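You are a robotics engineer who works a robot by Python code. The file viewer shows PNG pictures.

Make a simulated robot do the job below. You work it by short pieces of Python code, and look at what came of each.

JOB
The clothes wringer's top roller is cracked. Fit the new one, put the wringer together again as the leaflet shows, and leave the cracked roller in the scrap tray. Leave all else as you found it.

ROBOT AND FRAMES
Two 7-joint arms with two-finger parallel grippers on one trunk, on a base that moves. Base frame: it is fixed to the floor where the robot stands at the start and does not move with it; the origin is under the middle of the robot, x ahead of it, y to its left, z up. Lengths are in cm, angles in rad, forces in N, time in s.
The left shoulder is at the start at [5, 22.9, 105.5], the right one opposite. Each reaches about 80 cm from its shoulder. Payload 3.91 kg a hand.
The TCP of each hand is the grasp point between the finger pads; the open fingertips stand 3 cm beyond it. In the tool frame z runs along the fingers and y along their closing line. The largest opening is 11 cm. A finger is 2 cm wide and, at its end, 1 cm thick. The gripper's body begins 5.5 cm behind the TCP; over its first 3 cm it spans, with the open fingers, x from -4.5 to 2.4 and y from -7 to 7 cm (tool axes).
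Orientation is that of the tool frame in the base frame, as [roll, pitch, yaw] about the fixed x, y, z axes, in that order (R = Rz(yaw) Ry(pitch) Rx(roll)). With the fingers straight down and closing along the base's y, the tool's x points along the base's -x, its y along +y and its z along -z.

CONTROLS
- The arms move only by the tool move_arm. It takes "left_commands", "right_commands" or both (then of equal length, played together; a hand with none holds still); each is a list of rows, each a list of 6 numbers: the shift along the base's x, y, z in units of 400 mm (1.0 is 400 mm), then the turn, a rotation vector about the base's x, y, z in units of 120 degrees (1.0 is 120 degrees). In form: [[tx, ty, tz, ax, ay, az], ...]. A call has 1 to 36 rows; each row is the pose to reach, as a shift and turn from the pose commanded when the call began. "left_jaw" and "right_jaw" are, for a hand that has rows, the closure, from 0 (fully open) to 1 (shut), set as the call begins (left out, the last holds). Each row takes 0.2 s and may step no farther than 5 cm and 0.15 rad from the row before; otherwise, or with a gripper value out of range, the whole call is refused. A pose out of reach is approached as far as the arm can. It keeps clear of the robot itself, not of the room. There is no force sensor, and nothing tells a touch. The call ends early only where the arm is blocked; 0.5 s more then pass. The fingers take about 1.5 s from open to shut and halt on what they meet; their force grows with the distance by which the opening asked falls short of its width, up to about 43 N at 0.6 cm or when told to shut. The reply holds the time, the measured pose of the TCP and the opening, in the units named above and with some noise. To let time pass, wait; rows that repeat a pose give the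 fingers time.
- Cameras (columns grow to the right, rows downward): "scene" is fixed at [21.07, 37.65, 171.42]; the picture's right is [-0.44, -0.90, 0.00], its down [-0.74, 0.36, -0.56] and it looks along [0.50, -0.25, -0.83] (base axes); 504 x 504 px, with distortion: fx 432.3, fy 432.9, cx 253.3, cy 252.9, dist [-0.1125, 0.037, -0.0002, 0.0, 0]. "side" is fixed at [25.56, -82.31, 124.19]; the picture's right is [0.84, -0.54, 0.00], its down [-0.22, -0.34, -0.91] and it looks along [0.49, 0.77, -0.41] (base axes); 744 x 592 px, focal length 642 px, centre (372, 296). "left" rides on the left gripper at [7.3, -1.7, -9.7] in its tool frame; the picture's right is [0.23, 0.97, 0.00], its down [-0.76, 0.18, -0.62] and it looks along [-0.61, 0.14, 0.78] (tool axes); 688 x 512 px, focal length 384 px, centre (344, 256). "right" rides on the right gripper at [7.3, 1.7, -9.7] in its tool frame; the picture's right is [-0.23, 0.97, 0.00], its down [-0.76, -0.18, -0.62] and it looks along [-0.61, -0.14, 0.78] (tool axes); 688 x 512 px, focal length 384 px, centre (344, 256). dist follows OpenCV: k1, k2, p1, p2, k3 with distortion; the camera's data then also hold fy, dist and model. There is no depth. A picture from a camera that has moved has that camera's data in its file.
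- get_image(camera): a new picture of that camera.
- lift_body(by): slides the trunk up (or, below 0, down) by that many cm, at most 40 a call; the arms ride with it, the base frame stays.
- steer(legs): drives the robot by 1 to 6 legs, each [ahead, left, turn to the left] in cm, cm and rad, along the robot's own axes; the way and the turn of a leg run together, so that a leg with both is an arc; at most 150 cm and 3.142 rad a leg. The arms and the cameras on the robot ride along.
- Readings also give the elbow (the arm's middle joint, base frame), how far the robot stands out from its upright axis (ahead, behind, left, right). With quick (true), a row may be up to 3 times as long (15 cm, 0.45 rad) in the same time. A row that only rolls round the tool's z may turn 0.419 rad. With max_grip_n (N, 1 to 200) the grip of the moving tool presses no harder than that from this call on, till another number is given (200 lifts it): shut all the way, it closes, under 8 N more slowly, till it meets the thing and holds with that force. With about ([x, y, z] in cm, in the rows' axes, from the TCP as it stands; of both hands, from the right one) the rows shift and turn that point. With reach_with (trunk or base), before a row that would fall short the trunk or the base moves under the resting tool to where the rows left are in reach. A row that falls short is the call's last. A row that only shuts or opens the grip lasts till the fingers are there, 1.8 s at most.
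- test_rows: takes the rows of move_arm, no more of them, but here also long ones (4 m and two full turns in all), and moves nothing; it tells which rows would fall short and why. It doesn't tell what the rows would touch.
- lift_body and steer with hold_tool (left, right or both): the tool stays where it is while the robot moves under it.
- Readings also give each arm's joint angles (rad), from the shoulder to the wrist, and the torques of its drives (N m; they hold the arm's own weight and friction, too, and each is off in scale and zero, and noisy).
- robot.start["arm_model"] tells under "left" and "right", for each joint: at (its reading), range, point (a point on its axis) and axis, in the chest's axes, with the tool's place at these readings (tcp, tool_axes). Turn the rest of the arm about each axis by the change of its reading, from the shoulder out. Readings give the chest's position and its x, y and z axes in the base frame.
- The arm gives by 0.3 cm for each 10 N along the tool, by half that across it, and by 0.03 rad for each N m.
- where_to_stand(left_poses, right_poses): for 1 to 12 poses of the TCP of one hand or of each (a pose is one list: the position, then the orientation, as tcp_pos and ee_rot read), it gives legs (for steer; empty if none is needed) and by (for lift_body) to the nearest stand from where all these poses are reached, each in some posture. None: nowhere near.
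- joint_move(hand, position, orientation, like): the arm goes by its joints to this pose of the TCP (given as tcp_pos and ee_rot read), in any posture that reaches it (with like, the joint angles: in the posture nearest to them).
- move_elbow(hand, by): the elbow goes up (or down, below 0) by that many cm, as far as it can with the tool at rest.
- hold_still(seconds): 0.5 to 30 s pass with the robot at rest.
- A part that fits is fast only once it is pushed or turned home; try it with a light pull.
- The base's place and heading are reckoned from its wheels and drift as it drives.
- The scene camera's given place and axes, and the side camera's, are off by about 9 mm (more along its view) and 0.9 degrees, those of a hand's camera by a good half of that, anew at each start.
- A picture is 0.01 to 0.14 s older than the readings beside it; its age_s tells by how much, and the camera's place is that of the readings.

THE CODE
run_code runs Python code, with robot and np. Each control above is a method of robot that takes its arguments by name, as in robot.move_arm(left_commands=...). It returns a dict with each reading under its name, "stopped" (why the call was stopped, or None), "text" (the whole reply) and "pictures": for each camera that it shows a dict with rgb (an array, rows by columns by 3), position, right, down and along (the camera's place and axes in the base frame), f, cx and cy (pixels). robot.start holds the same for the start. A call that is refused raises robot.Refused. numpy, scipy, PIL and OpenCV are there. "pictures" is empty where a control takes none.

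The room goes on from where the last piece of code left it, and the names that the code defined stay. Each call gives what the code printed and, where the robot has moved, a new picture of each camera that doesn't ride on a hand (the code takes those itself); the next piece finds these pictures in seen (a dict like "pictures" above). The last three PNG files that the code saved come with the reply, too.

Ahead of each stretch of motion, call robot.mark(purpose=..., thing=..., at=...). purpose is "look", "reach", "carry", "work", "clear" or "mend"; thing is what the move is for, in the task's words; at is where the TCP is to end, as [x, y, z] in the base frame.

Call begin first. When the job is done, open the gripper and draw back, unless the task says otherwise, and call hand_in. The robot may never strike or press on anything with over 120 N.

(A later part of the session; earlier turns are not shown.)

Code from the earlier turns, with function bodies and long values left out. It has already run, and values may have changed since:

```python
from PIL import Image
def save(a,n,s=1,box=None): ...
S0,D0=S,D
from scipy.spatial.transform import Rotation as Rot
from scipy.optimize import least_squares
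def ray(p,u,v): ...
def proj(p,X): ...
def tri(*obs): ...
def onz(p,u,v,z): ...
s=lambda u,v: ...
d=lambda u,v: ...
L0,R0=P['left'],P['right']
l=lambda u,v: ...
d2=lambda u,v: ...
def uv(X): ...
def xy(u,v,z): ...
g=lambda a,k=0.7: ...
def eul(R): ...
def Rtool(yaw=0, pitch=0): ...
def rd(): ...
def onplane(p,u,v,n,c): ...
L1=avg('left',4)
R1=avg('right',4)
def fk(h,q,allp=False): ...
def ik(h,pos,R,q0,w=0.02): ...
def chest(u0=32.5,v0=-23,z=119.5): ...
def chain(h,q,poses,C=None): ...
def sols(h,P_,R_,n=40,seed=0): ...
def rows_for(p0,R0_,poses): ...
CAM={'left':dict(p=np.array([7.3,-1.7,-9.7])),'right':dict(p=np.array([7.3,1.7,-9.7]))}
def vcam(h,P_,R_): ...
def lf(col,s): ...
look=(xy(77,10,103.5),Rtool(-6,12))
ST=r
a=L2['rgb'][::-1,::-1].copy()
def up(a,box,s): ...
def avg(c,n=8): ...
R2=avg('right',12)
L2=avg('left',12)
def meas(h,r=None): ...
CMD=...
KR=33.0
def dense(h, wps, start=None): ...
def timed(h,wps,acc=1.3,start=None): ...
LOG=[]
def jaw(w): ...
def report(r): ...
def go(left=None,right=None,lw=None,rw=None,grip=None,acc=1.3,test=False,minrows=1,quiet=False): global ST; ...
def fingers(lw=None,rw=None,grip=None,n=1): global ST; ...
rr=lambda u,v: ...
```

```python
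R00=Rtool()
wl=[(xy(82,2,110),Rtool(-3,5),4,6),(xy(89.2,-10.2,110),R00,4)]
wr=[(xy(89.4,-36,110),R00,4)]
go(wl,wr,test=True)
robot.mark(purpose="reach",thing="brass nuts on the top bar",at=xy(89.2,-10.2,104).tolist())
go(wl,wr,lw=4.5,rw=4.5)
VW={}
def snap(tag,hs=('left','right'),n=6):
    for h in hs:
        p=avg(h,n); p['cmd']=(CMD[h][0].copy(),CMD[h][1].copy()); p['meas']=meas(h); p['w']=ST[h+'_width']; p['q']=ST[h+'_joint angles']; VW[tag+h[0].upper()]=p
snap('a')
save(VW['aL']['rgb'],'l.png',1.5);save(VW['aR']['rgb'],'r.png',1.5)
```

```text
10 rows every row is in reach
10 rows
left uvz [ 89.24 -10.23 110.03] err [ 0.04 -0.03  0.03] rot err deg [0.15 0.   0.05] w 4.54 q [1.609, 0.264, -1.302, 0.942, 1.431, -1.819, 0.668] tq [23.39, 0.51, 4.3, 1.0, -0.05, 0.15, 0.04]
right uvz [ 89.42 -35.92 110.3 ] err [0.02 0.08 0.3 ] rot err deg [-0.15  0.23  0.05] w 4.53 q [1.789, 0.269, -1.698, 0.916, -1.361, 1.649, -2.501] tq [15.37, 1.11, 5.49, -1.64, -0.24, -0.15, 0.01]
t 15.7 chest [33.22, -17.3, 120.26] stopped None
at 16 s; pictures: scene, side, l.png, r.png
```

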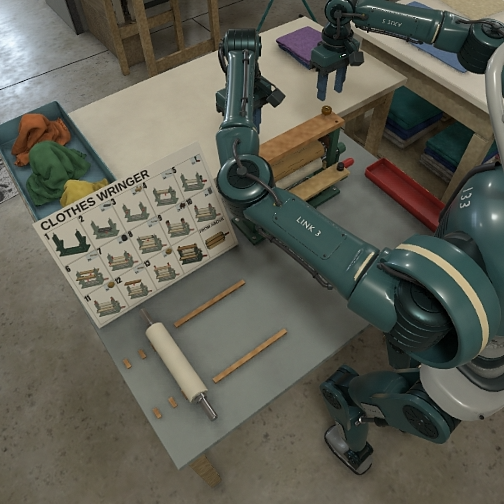

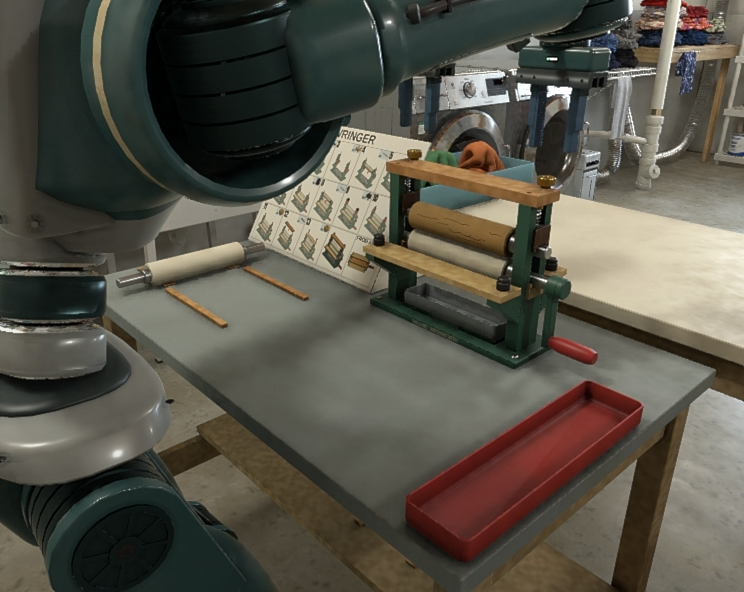

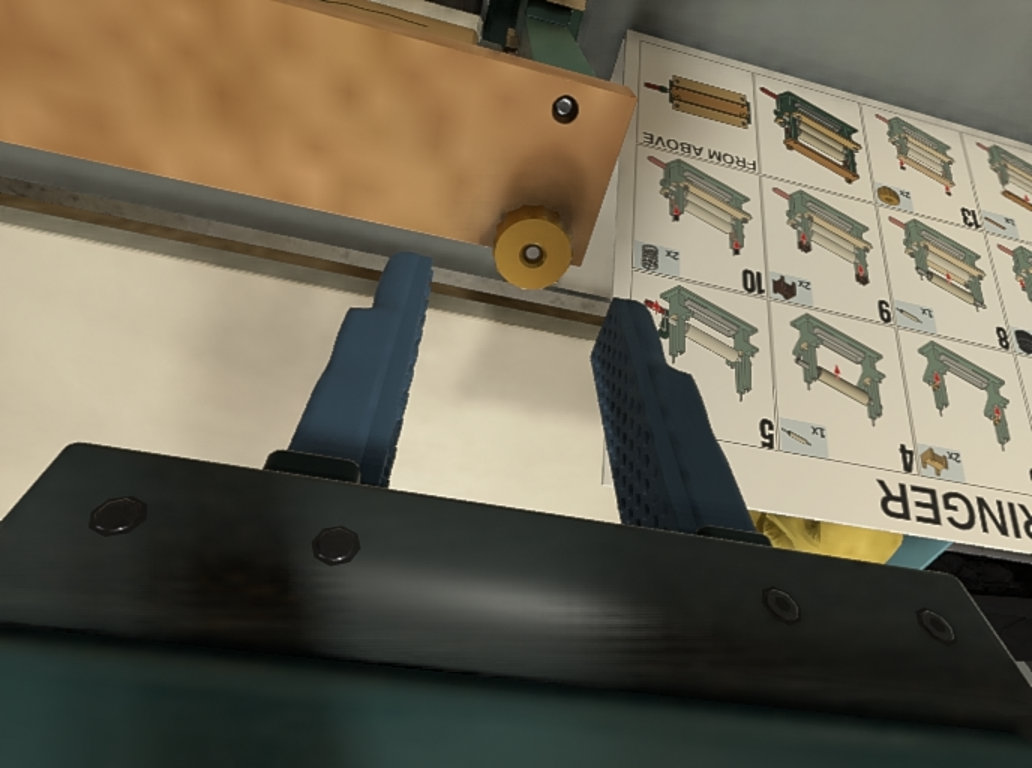

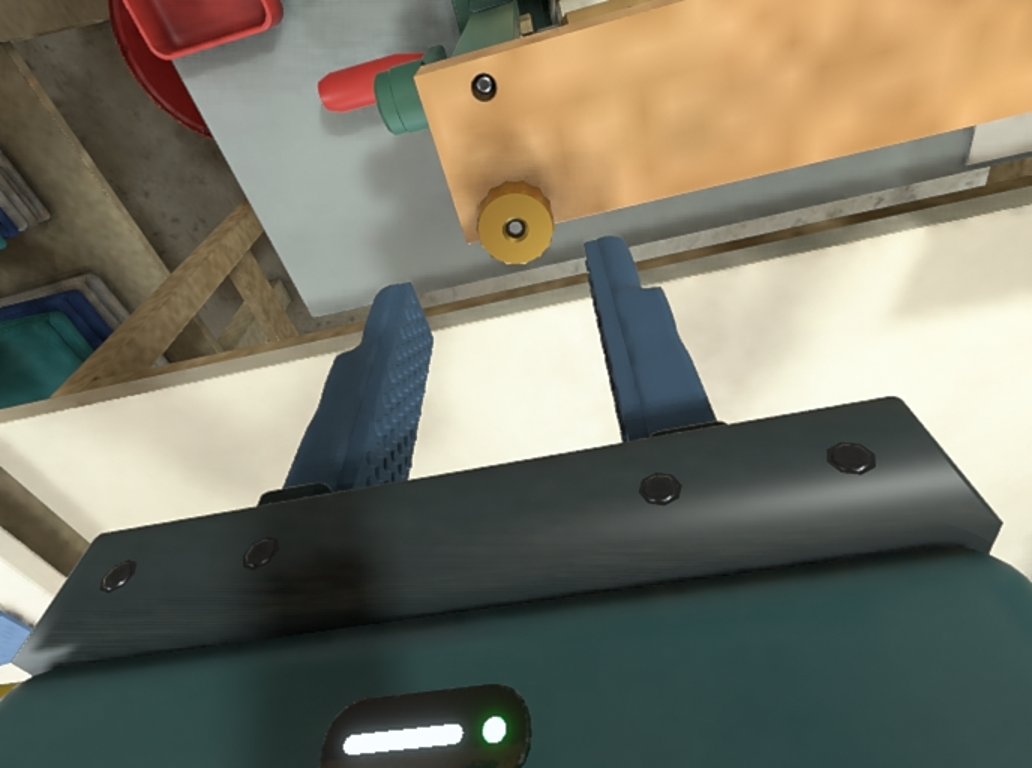

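```python
from PIL import ImageDraw
def zoom(p,box,s,gam=0.7,marks=(),lines=(),step=10,norm=True):
    a=p['rgb'][box[1]:box[3],box[0]:box[2]].astype(float)
    if norm: a=a/max(np.percentile(a,99.5),60)*255
    a=(255*np.clip(a/255,0,1)**gam).astype(np.uint8)
    im=Image.fromarray(a).resize((int(a.shape[1]*s),int(a.shape[0]*s)),Image.BICUBIC); dr=ImageDraw.Draw(im)
    T=lambda u,v:((u-box[0])*s,(v-box[1])*s)   # continuous pixel coords: pixel i spans i..i+1
    for u in range(-(-box[0]//step)*step,box[2],step):
        x=T(u,0)[0]; dr.line([x,0,x,7],fill=(255,0,0)); dr.text((x+2,6),str(u),fill=(255,0,0))
    for v in range(-(-box[1]//step)*step,box[3],step):
        y=T(0,v)[1]; dr.line([0,y,7,y],fill=(255,0,0)); dr.text((8,y-5),str(v),fill=(255,0,0))
    for u,v in marks:
        x,y=T(u,v); dr.line([x-5,y,x+5,y],fill=(255,0,255)); dr.line([x,y-5,x,y+5],fill=(255,0,255))
    for ln in lines: dr.line([T(*q) for q in ln],fill=(0,255,255))
    return im
def tile(ims,n,cols=2):
    w=max(i.width for i in ims);h=max(i.height for i in ims);rows=-(-len(ims)//cols)
    o=Image.new('RGB',(w*cols,h*rows))
    for k,i in enumerate(ims): o.paste(i,((k%cols)*w,(k//cols)*h))
    o.save(n)
def tcam(h): 
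    M=CAM[h]['R']; return dict(position=CAM[h]['p'],right=M[:,0],down=M[:,1],along=M[:,2],f=383.9,cx=344,cy=256)
def tips(h,w): return [proj(tcam(h),[x,y*w/2,3]) for y in (-1,1) for x in (1,-1)]
print(tips('left',11),tips('left',4.54),tips('right',11),tips('right',4.53))
tile([zoom(L1,(150,135,220,215),8,marks=tips('left',11)),zoom(L1,(450,200,520,280),8,marks=tips('left',11)),zoom(VW['aL'],(240,155,310,235),8,marks=tips('left',4.54)),zoom(VW['aL'],(375,185,445,265),8,marks=tips('left',4.54))],'l.png')
tile([zoom(R1,(165,190,235,270),8,marks=tips('right',11)),zoom(R1,(460,125,530,205),8,marks=tips('right',11)),zoom(VW['aR'],(235,175,305,255),8,marks=tips('right',4.53)),zoom(VW['aR'],(375,145,445,225),8,marks=tips('right',4.53))],'r.png')
```

```text
[array([194.9 , 146.11]), array([195.26, 195.88]), array([488.81, 208.92]), array([466.86, 249.08])] [array([288.16, 166.04]), array([280.91, 212.66]), array([409.15, 191.9 ]), array([392.76, 234.57])] [array([199.53, 207.25]), array([221.41, 247.47]), array([493.8 , 145.08]), array([493.25, 194.93])] [array([279.35, 190.38]), array([295.64, 233.12]), array([400.22, 164.85]), array([407.34, 211.53])]
at 16 s; pictures: l.png, r.png
```

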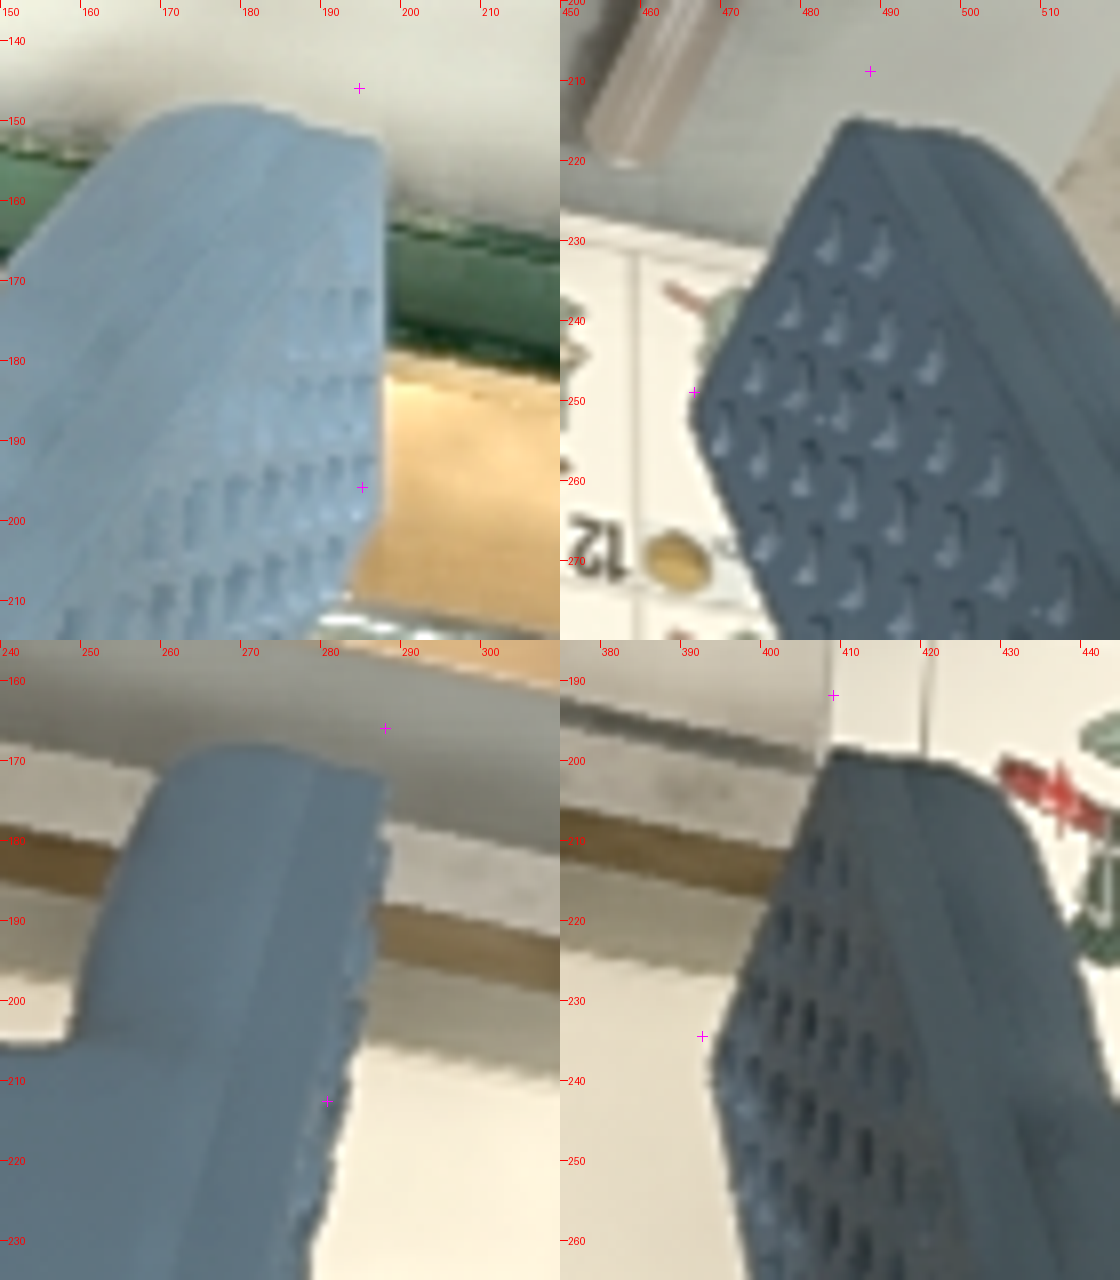

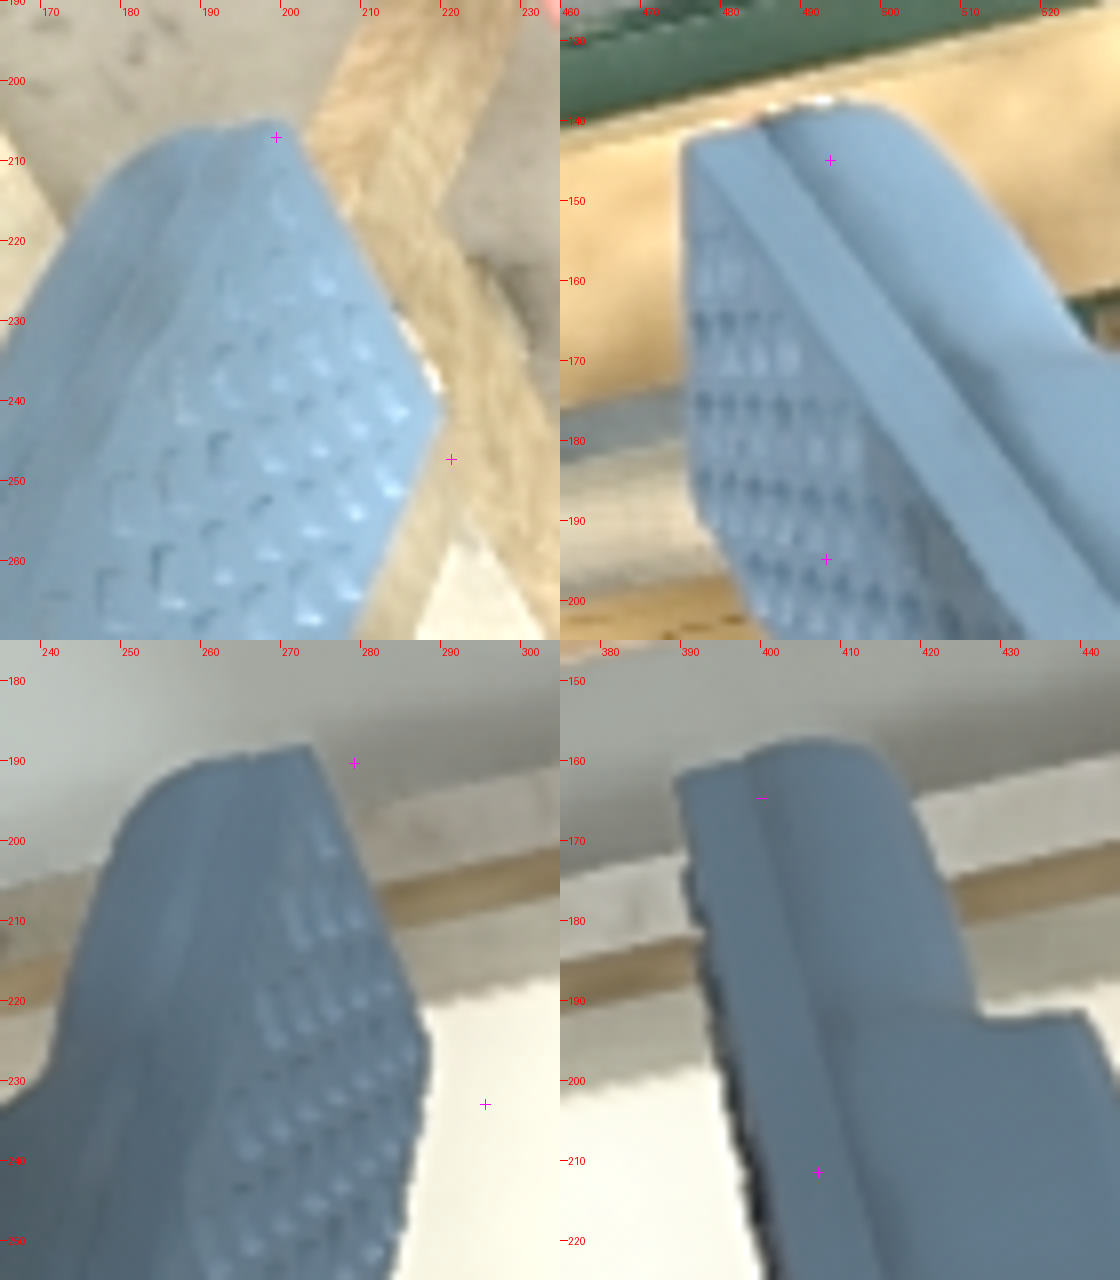

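```python
for nm,p,st,h in (('0L',L0,0,'left'),('0R',R0,0,'right'),('1L',L1,1,'left'),('1R',R1,1,'right'),('2L',L2,2,'left'),('2R',R2,2,'right')):
    p['name']=h; p['stage']=st; VW[nm]=p
VW['S']=S0;VW['D']=D0;S0['name']='scene';D0['name']='side'
CAM0={h:dict(CAM[h]) for h in CAM}
def patches(items,n,half=12,s=9,cols=6):
    ims=[]
    for vn,lab,(u,v) in items:
        p=VW[vn]; H,W=p['rgb'].shape[:2]
        u0=int(np.clip(round(u)-half,0,W-2*half));v0=int(np.clip(round(v)-half,0,H-2*half))
        im=zoom(p,(u0,v0,u0+2*half,v0+2*half),s,0.8,marks=[(u,v)],step=5)
        ImageDraw.Draw(im).text((30,im.height-14),'%s %s %.1f %.1f'%(vn,lab,u,v),fill=(0,255,255)); ims.append(im)
    tile(ims,n,cols)
k=1/1.5
OB=[('aL','holeL',(565*k,109*k)),('aL','nutL',(533*k,254*k)),('aL','barFL',(636*k,97*k)),('aL','barBL',(581*k,266*k)),('aL','lfBR',(628*k,30*k)),
('aR','holeR',(484*k,87*k)),('aR','nutR',(516*k,229*k)),('aR','barFR',(415*k,74*k)),('aR','barBR',(469*k,245*k)),('aR','tblBR',(313*k,316*k)),
('2R','holeR',(300+219/4,60+621/4)),('2R','holeL',(300+1208/4,60+412/4)),('2R','nutR',(300+252/4,60+763/4)),('2R','nutL',(300+1213/4,60+573/4)),('2R','barFR',(300+145/4,60+611/4)),('2R','barFL',(300+1295/4,60+367/4)),('2R','tblBR',(392*k,371*k)),
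('1R','holeR',(556*k,396*k)),('1R','nutR',(567*k,442*k)),('1R','barFR',(531*k,393*k)),('1R','barFL',(921*k,318*k)),('1R','tblBR',(417*k,411*k)),('1R','screwFL',(795*k,184*k)),
('1L','holeL',(328*k,429*k)),('1L','screwFL',(397*k,277*k)),('1L','screwBL',(391*k,334*k)),('1L','screwFR',(122*k,222*k)),('1L','lfBR',(432*k,293*k)),('1L','tblFL',(954*k,17*k)),('1L','barFL',(354*k,428*k)),
('2L','screwFL',(688-816*k,512-700*k)),('2L','screwBL',(688-784*k,512-576*k)),('2L','lfBR',(688-735*k,512-669*k)),('2L','lfBL',(688-85*k,512-578*k)),
('0L','tblFL',(773*k,194*k)),('0L','lfBL',(668*k,500*k))]
patches(OB,'l.png')
OB2=[('S','nutL',(215+200/7,90+425/7)),('S','nutR',(215+783/7,90+130/7)),('S','holeL',(215+272/7,90+528/7)),('S','holeR',(215+851/7,90+220/7)),('S','barFL',(215+238/7,90+574/7)),('S','barFR',(215+905/7,90+215/7)),('S','screwFL',(215+273/7,90+1035/7)),('S','screwFR',(215+837/7,90+692/7)),('S','screwBL',(215+153/7,90+905/7)),('S','lfBR',(238,244)),('S','lfBL',(100,328.5)),('S','tblFL',(179.2,469.5)),
('D','nutL',(350+291/4.5,130+92/4.5)),('D','nutR',(350+885/4.5,130+210/4.5)),('D','holeL',(350+217/4.5,130+150/4.5)),('D','holeR',(350+805/4.5,130+281/4.5)),('D','barFL',(350+164/4.5,130+145/4.5)),('D','barFR',(350+842/4.5,130+302/4.5)),('D','barBR',(350+943/4.5,130+270/4.5)),('D','screwFL',(350+135/4.5,130+752/4.5)),('D','screwFR',(350+741/4.5,130+1020/4.5)),('D','lfBR',(240+782/6,110+1098/6)),('D','lfBL',(240+48/6,110+775/6)),('D','tblFL',(78.2,282.5)),('D','tblBR',(715.7,370)),
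('aL','s1',(118*k,515*k)),('aL','s2',(336*k,546*k)),('aL','s3',(781*k,604*k)),('aL','s4',(937*k,624*k)),('aR','s1',(118*k,575*k)),('aR','s2',(260*k,553*k)),('aR','s3',(660*k,488*k)),('aR','s4',(851*k,458*k))]
patches(OB2,'r.png')
```

```text
at 16 s; pictures: l.png, r.png
```

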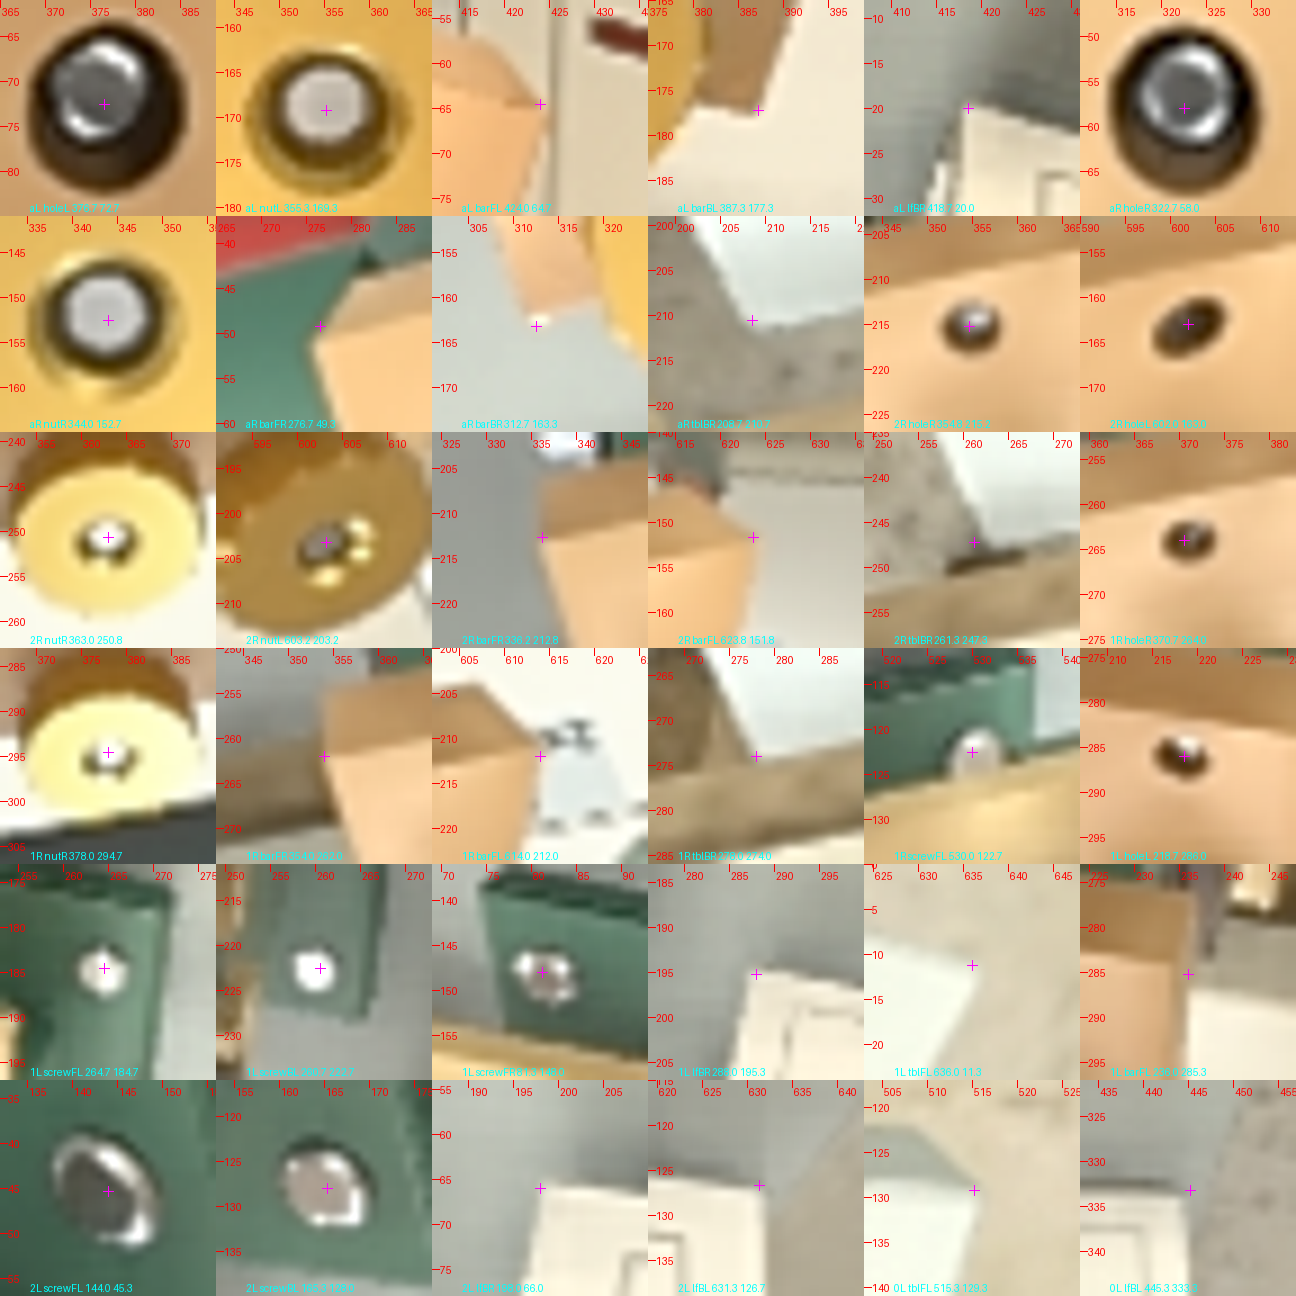

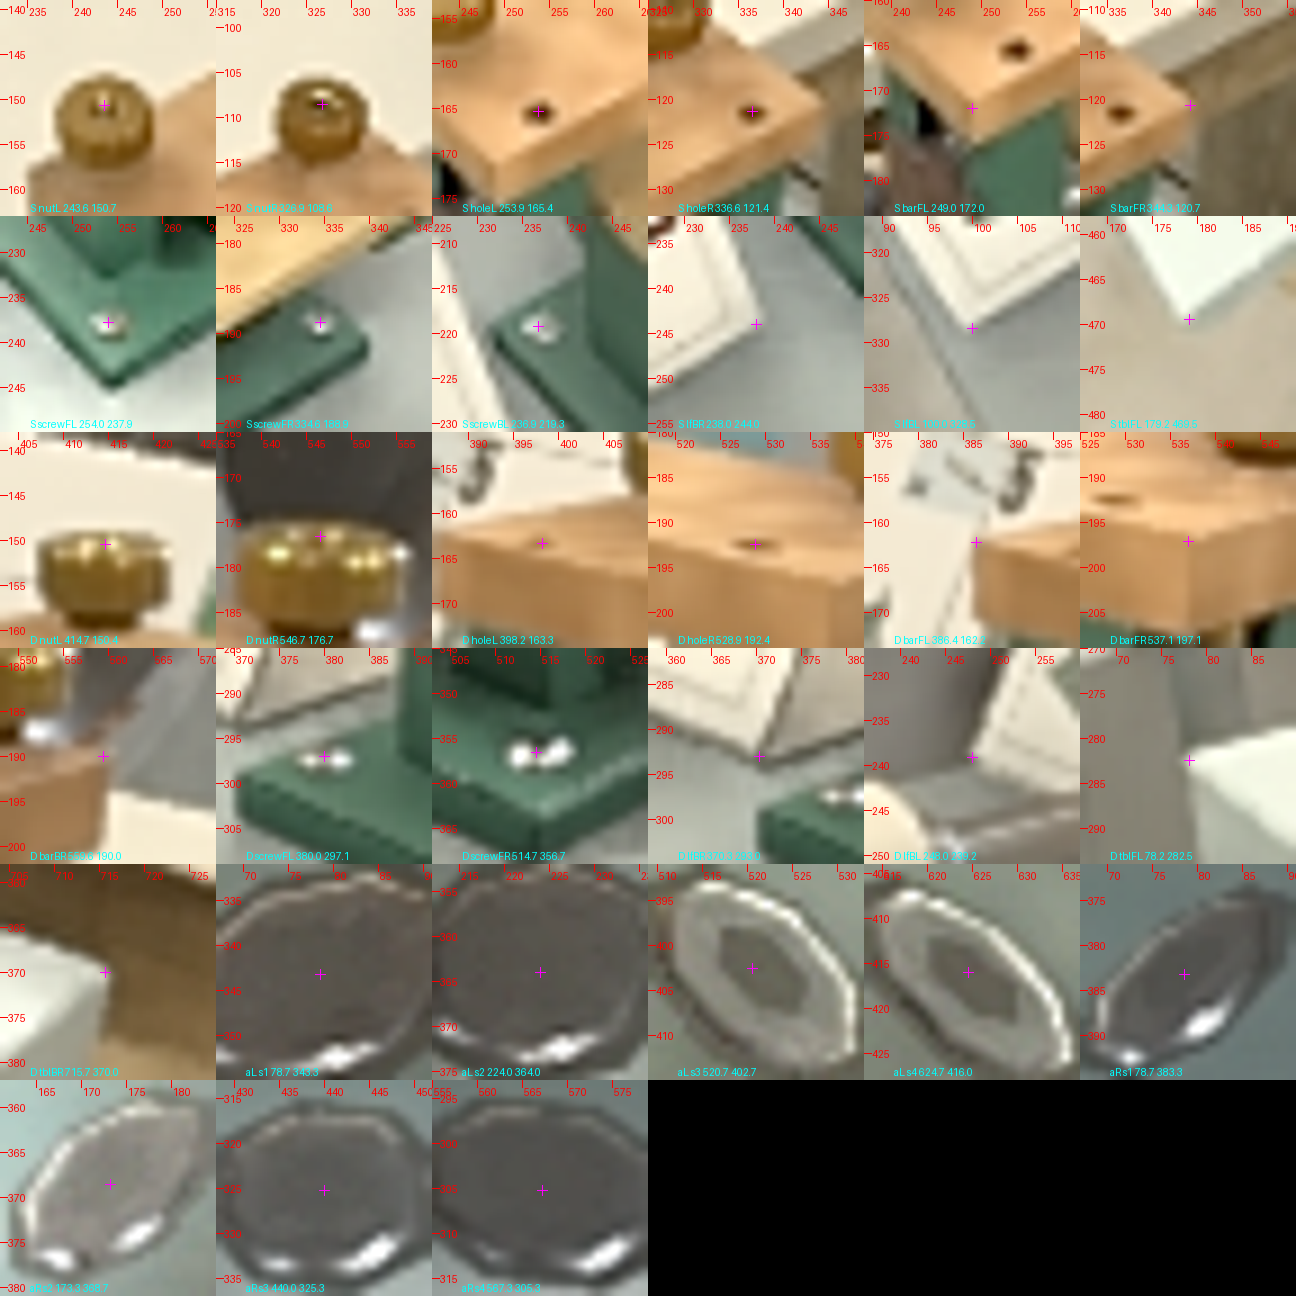

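```python
O={(a,b):c for a,b,c in OB+OB2}
O.update({('aL','barFL'):(424.8,65.5),('aL','barBL'):(387.2,177.8),('aL','lfBR'):(418,20),('aR','holeR'):(322.7,58.2),('aR','barFR'):(275.3,50.5),('aR','barBR'):(311.6,162.5),('aR','tblBR'):(208.2,211.5),
('2R','nutR'):(362.7,251.3),('2R','barFL'):(624.6,152),('2R','tblBR'):(262,247.8),('1R','nutR'):(378,295.3),('1R','barFL'):(614.3,211.3),('1L','screwBL'):(260,222.9),('1L','screwFR'):(81.6,148.4),('1L','tblFL'):(637,11.5),
('2L','screwFL'):(143.3,45.2),('2L','lfBR'):(197.6,65.3),('2L','lfBL'):(631.5,126.7),('aL','s3'):(521.8,403.2),('aL','s4'):(625.2,416.5),('aL','s2'):(224,363.5),('aR','s3'):(440,324.7),('aR','s4'):(567.3,304.7),('D','tblBR'):(716.5,369.7),('D','tblFL'):(77.7,282.2)})
del O[('1L','barFL')]; del O[('aL','barBL')]
SCR={k:O.pop(k) for k in list(O) if k[1] in('s1','s2','s3','s4')}
TIP=[('left',11.02,-1,1,(197.8,152.6)),('left',11.02,-1,-1,(198,199.5)),('left',11.02,1,1,(486,214)),('left',11.02,1,-1,(466,251.3)),('left',4.54,-1,1,(288.3,172)),('left',4.54,1,1,(409,198.2)),('left',4.54,1,-1,(393.6,237.5)),
('right',11.01,-1,1,(200.5,204.3)),('right',11.01,-1,-1,(220.3,241.3)),('right',11.01,1,1,(475,142.3)),('right',11.01,1,-1,(476,189)),('right',4.53,-1,1,(273.8,187.7)),('right',4.53,-1,-1,(289,226.3)),('right',4.53,1,1,(389.3,161.8))]
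def toolpose(p):
    h=p['name']; M=np.array([p['right'],p['down'],p['along']]).T
    R_=Rot.from_matrix(M@CAM0[h]['R'].T).as_matrix(); P_=p['position']-R_@CAM0[h]['p']
    if 'meas' in p:
        P_=(P_+p['meas'][0])/2; R_=Rot.from_matrix([R_,p['meas'][1]]).mean().as_matrix()
    return P_,R_
def mk(P_,M,base=None):
    c=dict(base or dict(f=383.9,cx=344,cy=256)); c.update(position=P_,right=M[:,0],down=M[:,1],along=M[:,2]); return c
rv=lambda a:Rot.from_rotvec(a).as_matrix()
PT={}
def BA(verbose=True,extra=None):
    global CAM,PT,CV
    vs=sorted({k[0] for k in O}); ps=sorted({k[1] for k in O})
    ps=[q for q in ps if sum(k[1]==q for k in O)>1]
    for q in ps:
        if q not in PT: PT[q]=tri(*[(VW[k[0]],*O[k]) for k in O if k[1]==q])[0]
    TP={v:toolpose(VW[v]) for v in vs if VW[v]['name'] in CAM0}
    x0=np.r_[np.zeros(12),np.zeros(6),[0.9,3.0,0.0],[2.4,-6.3,2,4],np.zeros(6*len(vs)),np.concatenate([PT[q] for q in ps])]
    def unpack(x):
        cm={h:dict(p=CAM0[h]['p']+x[6*i:6*i+3],R=rv(x[6*i+3:6*i+6])@CAM0[h]['R']) for i,h in enumerate(('left','right'))}
        cv={}
        for i,v in enumerate(vs):
            e=x[25+6*i:31+6*i]; p=VW[v]
            if v in TP:
                P_,R_=TP[v]; P_=P_+e[:3]; R_=rv(e[3:])@R_
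                st=p.get('stage',2)
                if st<2:
                    o=x[12+3*st:15+3*st]; Rz=rv([0,0,o[2]]); c0=np.array([[0,0,0],[26,-18.5,0]][st]); P_=Rz@(P_-c0)+c0+[o[0],o[1],0]; R_=Rz@R_
                c=cm[p['name']]; cv[v]=mk(P_+R_@c['p'],R_@c['R']); cv[v]['tool']=(P_,R_)
            else:
                cv[v]=mk(p['position']+e[:3],rv(e[3:])@np.array([p['right'],p['down'],p['along']]).T,{k:p[k] for k in ('f','cx','cy','fy','dist') if k in p})
        X={q:x[25+6*len(vs)+3*i:28+6*len(vs)+3*i] for i,q in enumerate(ps)}
        return cm,cv,X
    keys=[k for k in O if k[1] in ps]
    def f(x):
        cm,cv,X=unpack(x); res=[]
        for k in keys: res+=list((proj(cv[k[0]],X[k[1]])-O[k])/0.5)
        tc={h:mk(cm[h]['p'],cm[h]['R']) for h in cm}
        for h,w,sy,sx,px in TIP: res+=list((proj(tc[h],[sx*x[18],sy*(w/2+x[20]),x[19]])-px)/0.6)
        for (v,s_),px in SCR.items():
            y={'s1':-x[24],'s2':-x[23],'s3':x[23],'s4':x[24]}[s_]
            res+=list((proj(tc[VW[v]['name']],[x[21],y,x[22]])-px)/1.0)
        for i in range(2): res+=list(x[6*i:6*i+3]/0.3)+list(x[6*i+3:6*i+6]/0.006)
        res+=list(x[12:18]/np.array([1,1,0.02]*2))+[(x[18]-0.95)/0.1,(x[19]-3)/0.07,x[20]/0.05]
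        for i,v in enumerate(vs):
            e=x[25+6*i:31+6*i]
            res+=list(e[:3]/0.07)+list(e[3:]/0.0015) if v in TP else list(e[:3]/1.0)+list(e[3:]/0.015)
        return np.array(res)
    s=least_squares(f,x0,loss='soft_l1',f_scale=2,x_scale='jac')
    cm,cv,X=unpack(s.x); CAM=cm; PT.update(X); CV=cv
    for v in cv: cv[v]['rgb']=VW[v]['rgb']
    if verbose:
        with np.printoptions(precision=3):
            print('mount',s.x[:12],'\nstage',s.x[12:18],'tip',s.x[18:25])
        rs=s.fun
        for i,k in enumerate(keys):
            if np.abs(rs[2*i:2*i+2]).max()>2: print('  res',k,rs[2*i:2*i+2]*0.5)
        n=2*len(keys); print('tips',rs[n:n+2*len(TIP)]*0.6); print('scr',rs[n+2*len(TIP):n+2*len(TIP)+2*len(SCR)])
        for i,v in enumerate(vs): print(v,s.x[25+6*i:28+6*i],np.degrees(s.x[28+6*i:31+6*i]))
        for q in ps: print(q,uv(X[q]))
BA()
```

```text
mount [ 0.265 -0.204 -0.226 -0.006  0.005 -0.004  0.372  0.386 -0.983 -0.007 -0.006  0.009] 
stage [-0.478  0.326 -0.006 -0.001 -0.129  0.002] tip [ 0.971  3.054  0.066  2.346 -6.311  2.525  4.595]
tips [-0.06  0.15 -0.43 -0.02  0.37  0.12 -0.3   0.47  0.3   0.07  0.18 -0.49 -0.06  0.2  -0.44  0.06  0.06 -0.36 -0.05  0.28  0.24 -1.33  0.35  0.01  0.72  0.2
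 -0.41  0.12]
scr [ 0.05 -0.08 -0.02 -0.66 -0.13 -0.21 -0.06  0.44 -0.27  0.01 -0.11 -0.51  0.1   0.73 -0.08  0.38]
0L [-0.    0.    0.02] [ 0.01 -0.02 -0.  ]
1L [-0.02 -0.02  0.02] [-0.01  0.06 -0.02]
1R [0.02 0.02 0.  ] [-0.03 -0.05 -0.01]
2L [0.04 0.03 0.  ] [-0.02 -0.04  0.06]
2R [ 0.01 -0.   -0.03] [ 0.05  0.01 -0.01]
D [-0.28  0.17 -0.24] [ 0.26 -0.56  0.4 ]
S [-0.2  -0.8   0.59] [ 0.65 -0.45 -0.18]
aL [-0.03  0.01 -0.  ] [-0.03  0.04  0.  ]
aR [-0.02 -0.03 -0.  ] [-0.04 -0.02 -0.02]
barBR [ 90.05 -37.49 101.67]
barFL [ 84.46  -7.71 101.68]
barFR [ 84.5  -37.54 101.62]
holeL [ 85.23  -9.68 101.65]
holeR [ 85.28 -35.55 101.72]
lfBL [84.53 38.04 76.72]
lfBR [84.78 -3.64 76.5 ]
nutL [ 89.18  -9.69 103.27]
nutR [ 89.23 -35.53 103.32]
screwBL [91.46 -7.87 77.13]
screwFL [83.26 -7.79 77.34]
screwFR [ 83.24 -37.45  77.39]
tblBR [104.81 -58.45  75.84]
tblFL [46.28 38.85 76.08]
at 16 s; pictures: none, as the robot has not moved
```

```python
def cam(vn):
    p=VW[vn]
    if vn in CV: return CV[vn]
    h=p['name']; P_,R_=toolpose(p); c=mk(P_+R_@CAM[h]['p'],R_@CAM[h]['R']); c['rgb']=p['rgb']; c['tool']=(P_,R_); return c
def fixed(name,n=6):
    p=avg(name,n); c=dict(CV['S' if name=='scene' else 'D']); c['rgb']=p['rgb']; return c
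def box(c,u0,u1,v0,v1,z0,z1):
    Pp=lambda u,v,z:proj(c,xy(u,v,z))
    L=[[Pp(u0,v0,z),Pp(u1,v0,z),Pp(u1,v1,z),Pp(u0,v1,z),Pp(u0,v0,z)] for z in (z0,z1)]
    return L+[[Pp(u,v,z0),Pp(u,v,z1)] for u in (u0,u1) for v in (v0,v1)]
def circ(c,u,v,z,r_): return [[proj(c,xy(u+r_*np.cos(a),v+r_*np.sin(a),z)) for a in np.linspace(0,2*np.pi,33)]]
def fing(c,h,P_=None,R_=None,w=None):
    if P_ is None: P_,R_=meas(h)
    w=w or ST[h+'_width']; L=[]
    for sy in (-1,1):
        L.append([proj(c,P_+R_@np.array([x,sy*(w/2+t),3.0])) for x,t in ((1,0),(1,1),(-1,1),(-1,0),(1,0))])
    return L
D=fixed('side'); S=fixed('scene')
ln=fing(D,'left')+fing(D,'right')
for q in ('nutL','nutR'):
    u,v,z=uv(PT[q]); ln+=circ(D,u,v,z,1.2)+circ(D,u,v,z-1.15,1.2)
tile([zoom(D,(385,105,455,185),8,lines=ln),zoom(D,(515,125,595,205),8,lines=ln)],'d.png')
ims=[]
for vn,q in (('aL','nutL'),('aR','nutR')):
    c=cam(vn);u,v,z=uv(PT[q]); px=proj(c,PT[q]).astype(int)
    ims.append(zoom(c,(px[0]-40,px[1]-45,px[0]+40,px[1]+35),7,lines=circ(c,u,v,z,1.2)+circ(c,u,v,z-1.15,1.2)+circ(c,u,v,z,0.25)))
tile(ims,'l.png')
```

```text
at 16 s; pictures: d.png, l.png
```

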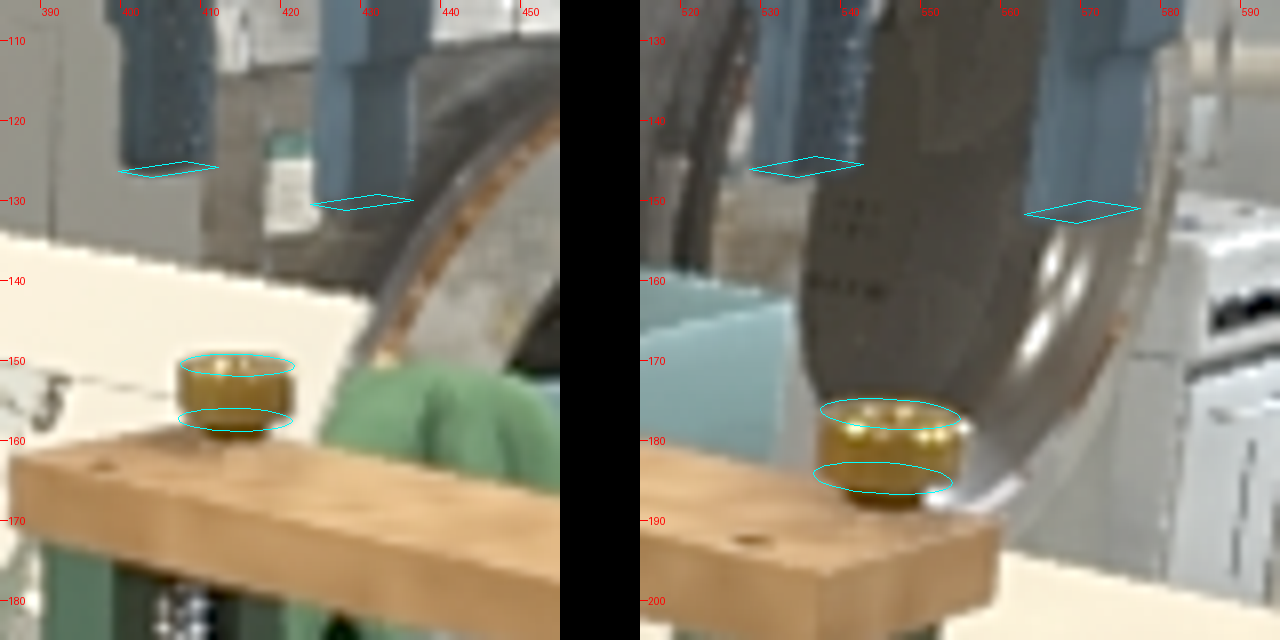

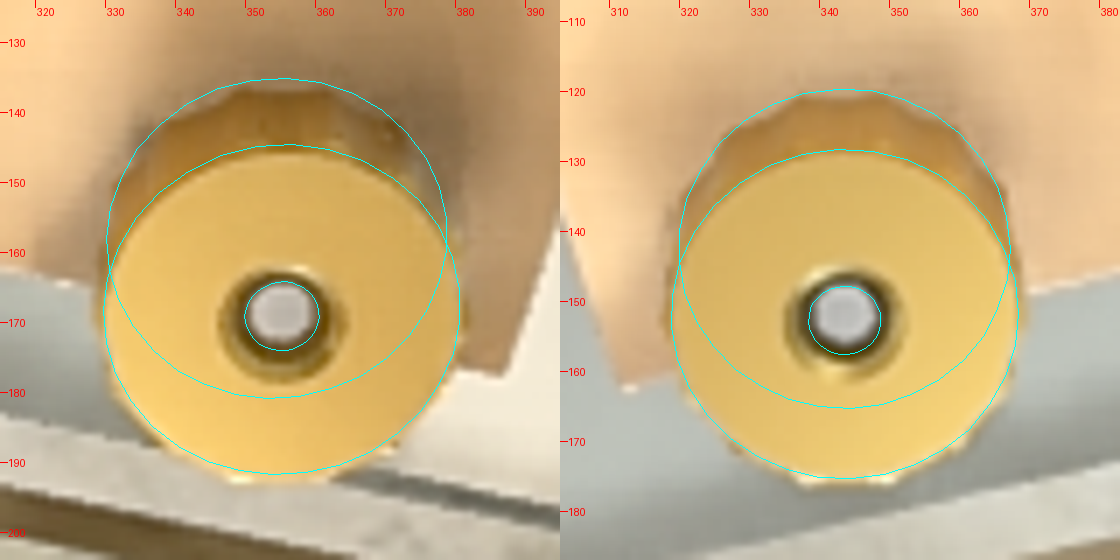

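```python
CMD['right']=(CMD['right'][0]+np.array([0,0.04,0.2]),CMD['right'][1])
NL=uv(PT['nutL']);NR=uv(PT['nutR'])
robot.mark(purpose="reach",thing="brass nuts on the top bar",at=xy(NL[0],NL[1],105.1).tolist())
go([(xy(NL[0],NL[1],105.1),R00,2)],[(xy(NR[0],NR[1],105.1),R00,2)],lw=3.6,rw=3.6)
snap('b')
def intool(h,px,z):
    o,dd=ray(tcam(h),*px); return o+dd*(z-o[2])/dd[2]
def tcirc(h,x,y,z,r_): return [[proj(tcam(h),[x+r_*np.cos(a),y+r_*np.sin(a),z]) for a in np.linspace(0,2*np.pi,33)]]
tile([zoom(VW['b'+h[0].upper()],(270,150,420,300),4.5,lines=tcirc(h,0,0,1.8,1.2)+tcirc(h,0,0,1.8,0.25)) for h in ('left','right')],'l.png')
```

```text
4 rows
left uvz [ 89.34  -9.6  105.12] err [0.16 0.09 0.02] rot err deg [ 0.15 -0.06 -0.01] w 3.59 q [1.515, 0.302, -1.326, 0.998, 1.398, -1.733, 0.677] tq [23.48, 0.03, 4.37, 0.98, -0.04, 0.11, 0.05]
right uvz [ 89.24 -35.42 105.01] err [ 0.    0.11 -0.09] rot err deg [-0.15  0.23  0.05] w 3.64 q [1.7, 0.286, -1.724, 0.979, -1.403, 1.55, -2.463] tq [15.45, 0.81, 6.07, -1.58, -0.25, -0.18, 0.04]
t 17.0 chest [33.2, -17.37, 120.8] stopped None
at 17 s; pictures: scene, side, l.png
```

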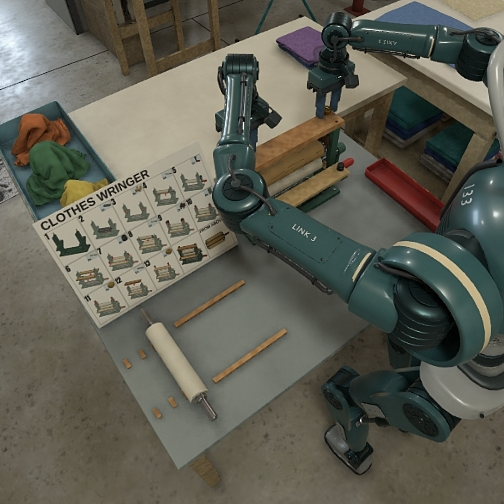

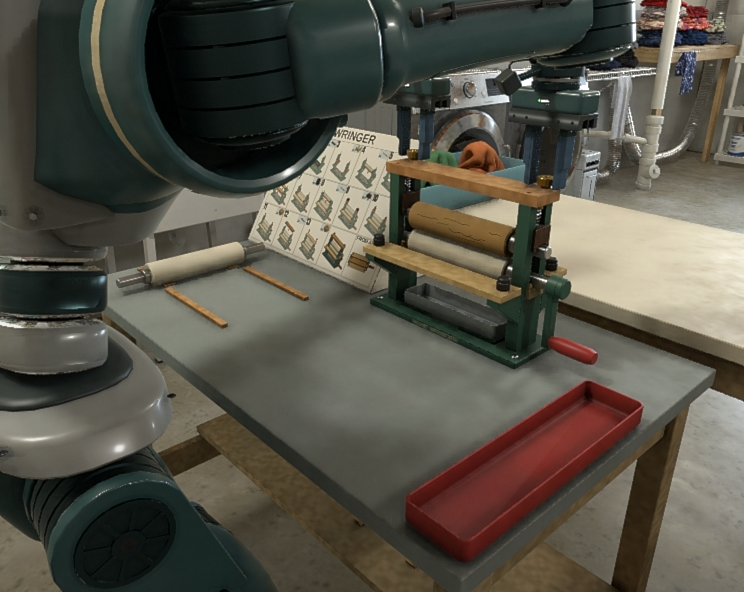

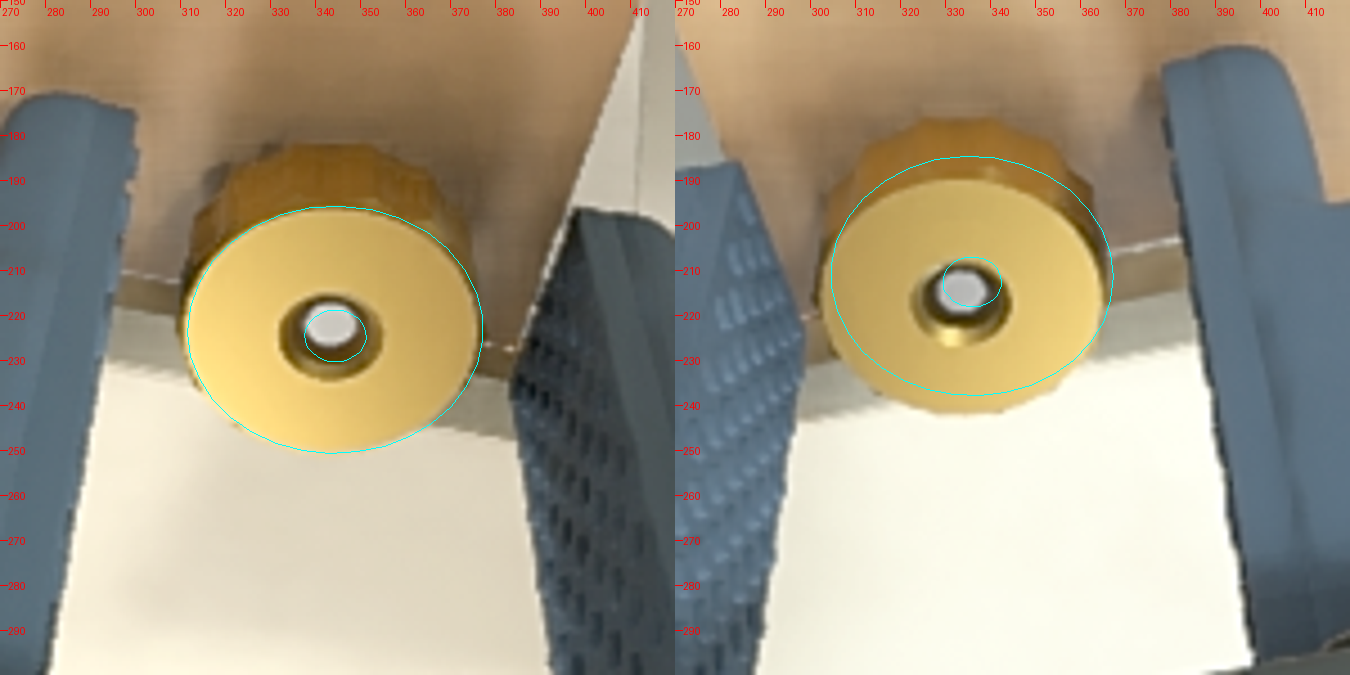

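```python
robot.mark(purpose="work",thing="brass nuts on the top bar",at=xy(NL[0],NL[1],105.9).tolist())
fingers(0,0,grip=10)
snap('c')
GN={h:(CMD[h][0].copy(),CMD[h][1].copy()) for h in CMD}
def rel(h,du=0,dv=0,dz=0,sp=1,rad=0,R=None): return (CMD[h][0]+xy(du,dv,dz),CMD[h][1] if R is None else R,sp,rad)
go([rel('left',dz=0.7,sp=0.4)],[rel('right',dz=0.7,sp=0.4)])
snap('d')
tile([zoom(VW[t+h[0].upper()],(270,130,420,280),4,lines=tcirc(h,0,0,1.8,1.2)+tcirc(h,0,0,1.8,0.25)) for t in 'cd' for h in ('left','right')],'l.png')
D=fixed('side');tile([zoom(D,(385,115,455,185),8),zoom(D,(515,135,595,205),8)],'d.png')
```

```text
left uvz [ 89.33  -9.61 105.12] err [0.15 0.08 0.02] rot err deg [ 0.15 -0.06  0.05] w 2.57 q [1.515, 0.304, -1.326, 1.0, 1.398, -1.733, 0.677] tq [24.1, -0.12, 4.59, 1.36, 0.13, 0.32, 0.0]
right uvz [ 89.08 -35.63 105.01] err [-0.15 -0.11 -0.09] rot err deg [-0.15  0.06 -0.01] w 2.55 q [1.7, 0.293, -1.724, 0.986, -1.405, 1.545, -2.459] tq [14.95, -1.11, 6.44, -1.27, 0.35, -0.46, 0.06]
t 18.1 chest [33.21, -17.4, 120.8] stopped None
3 rows
left uvz [ 89.12  -9.67 105.53] err [-0.06  0.02 -0.27] rot err deg [ 0.03 -0.   -0.01] w 2.58 q [1.522, 0.304, -1.321, 1.0, 1.401, -1.744, 0.677] tq [27.99, -0.21, 5.42, 0.7, -0.07, 0.0, 0.03]
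right uvz [ 89.31 -35.61 105.31] err [ 0.08 -0.09 -0.49] rot err deg [ 0.03  0.23 -0.01] w 2.58 q [1.705, 0.293, -1.719, 0.983, -1.4, 1.553, -2.463] tq [18.9, -0.77, 8.37, -1.7, 0.25, -0.54, 0.03]
t 19.3 chest [33.38, -17.22, 120.9] stopped None
at 19 s; pictures: scene, side, l.png, d.png
```

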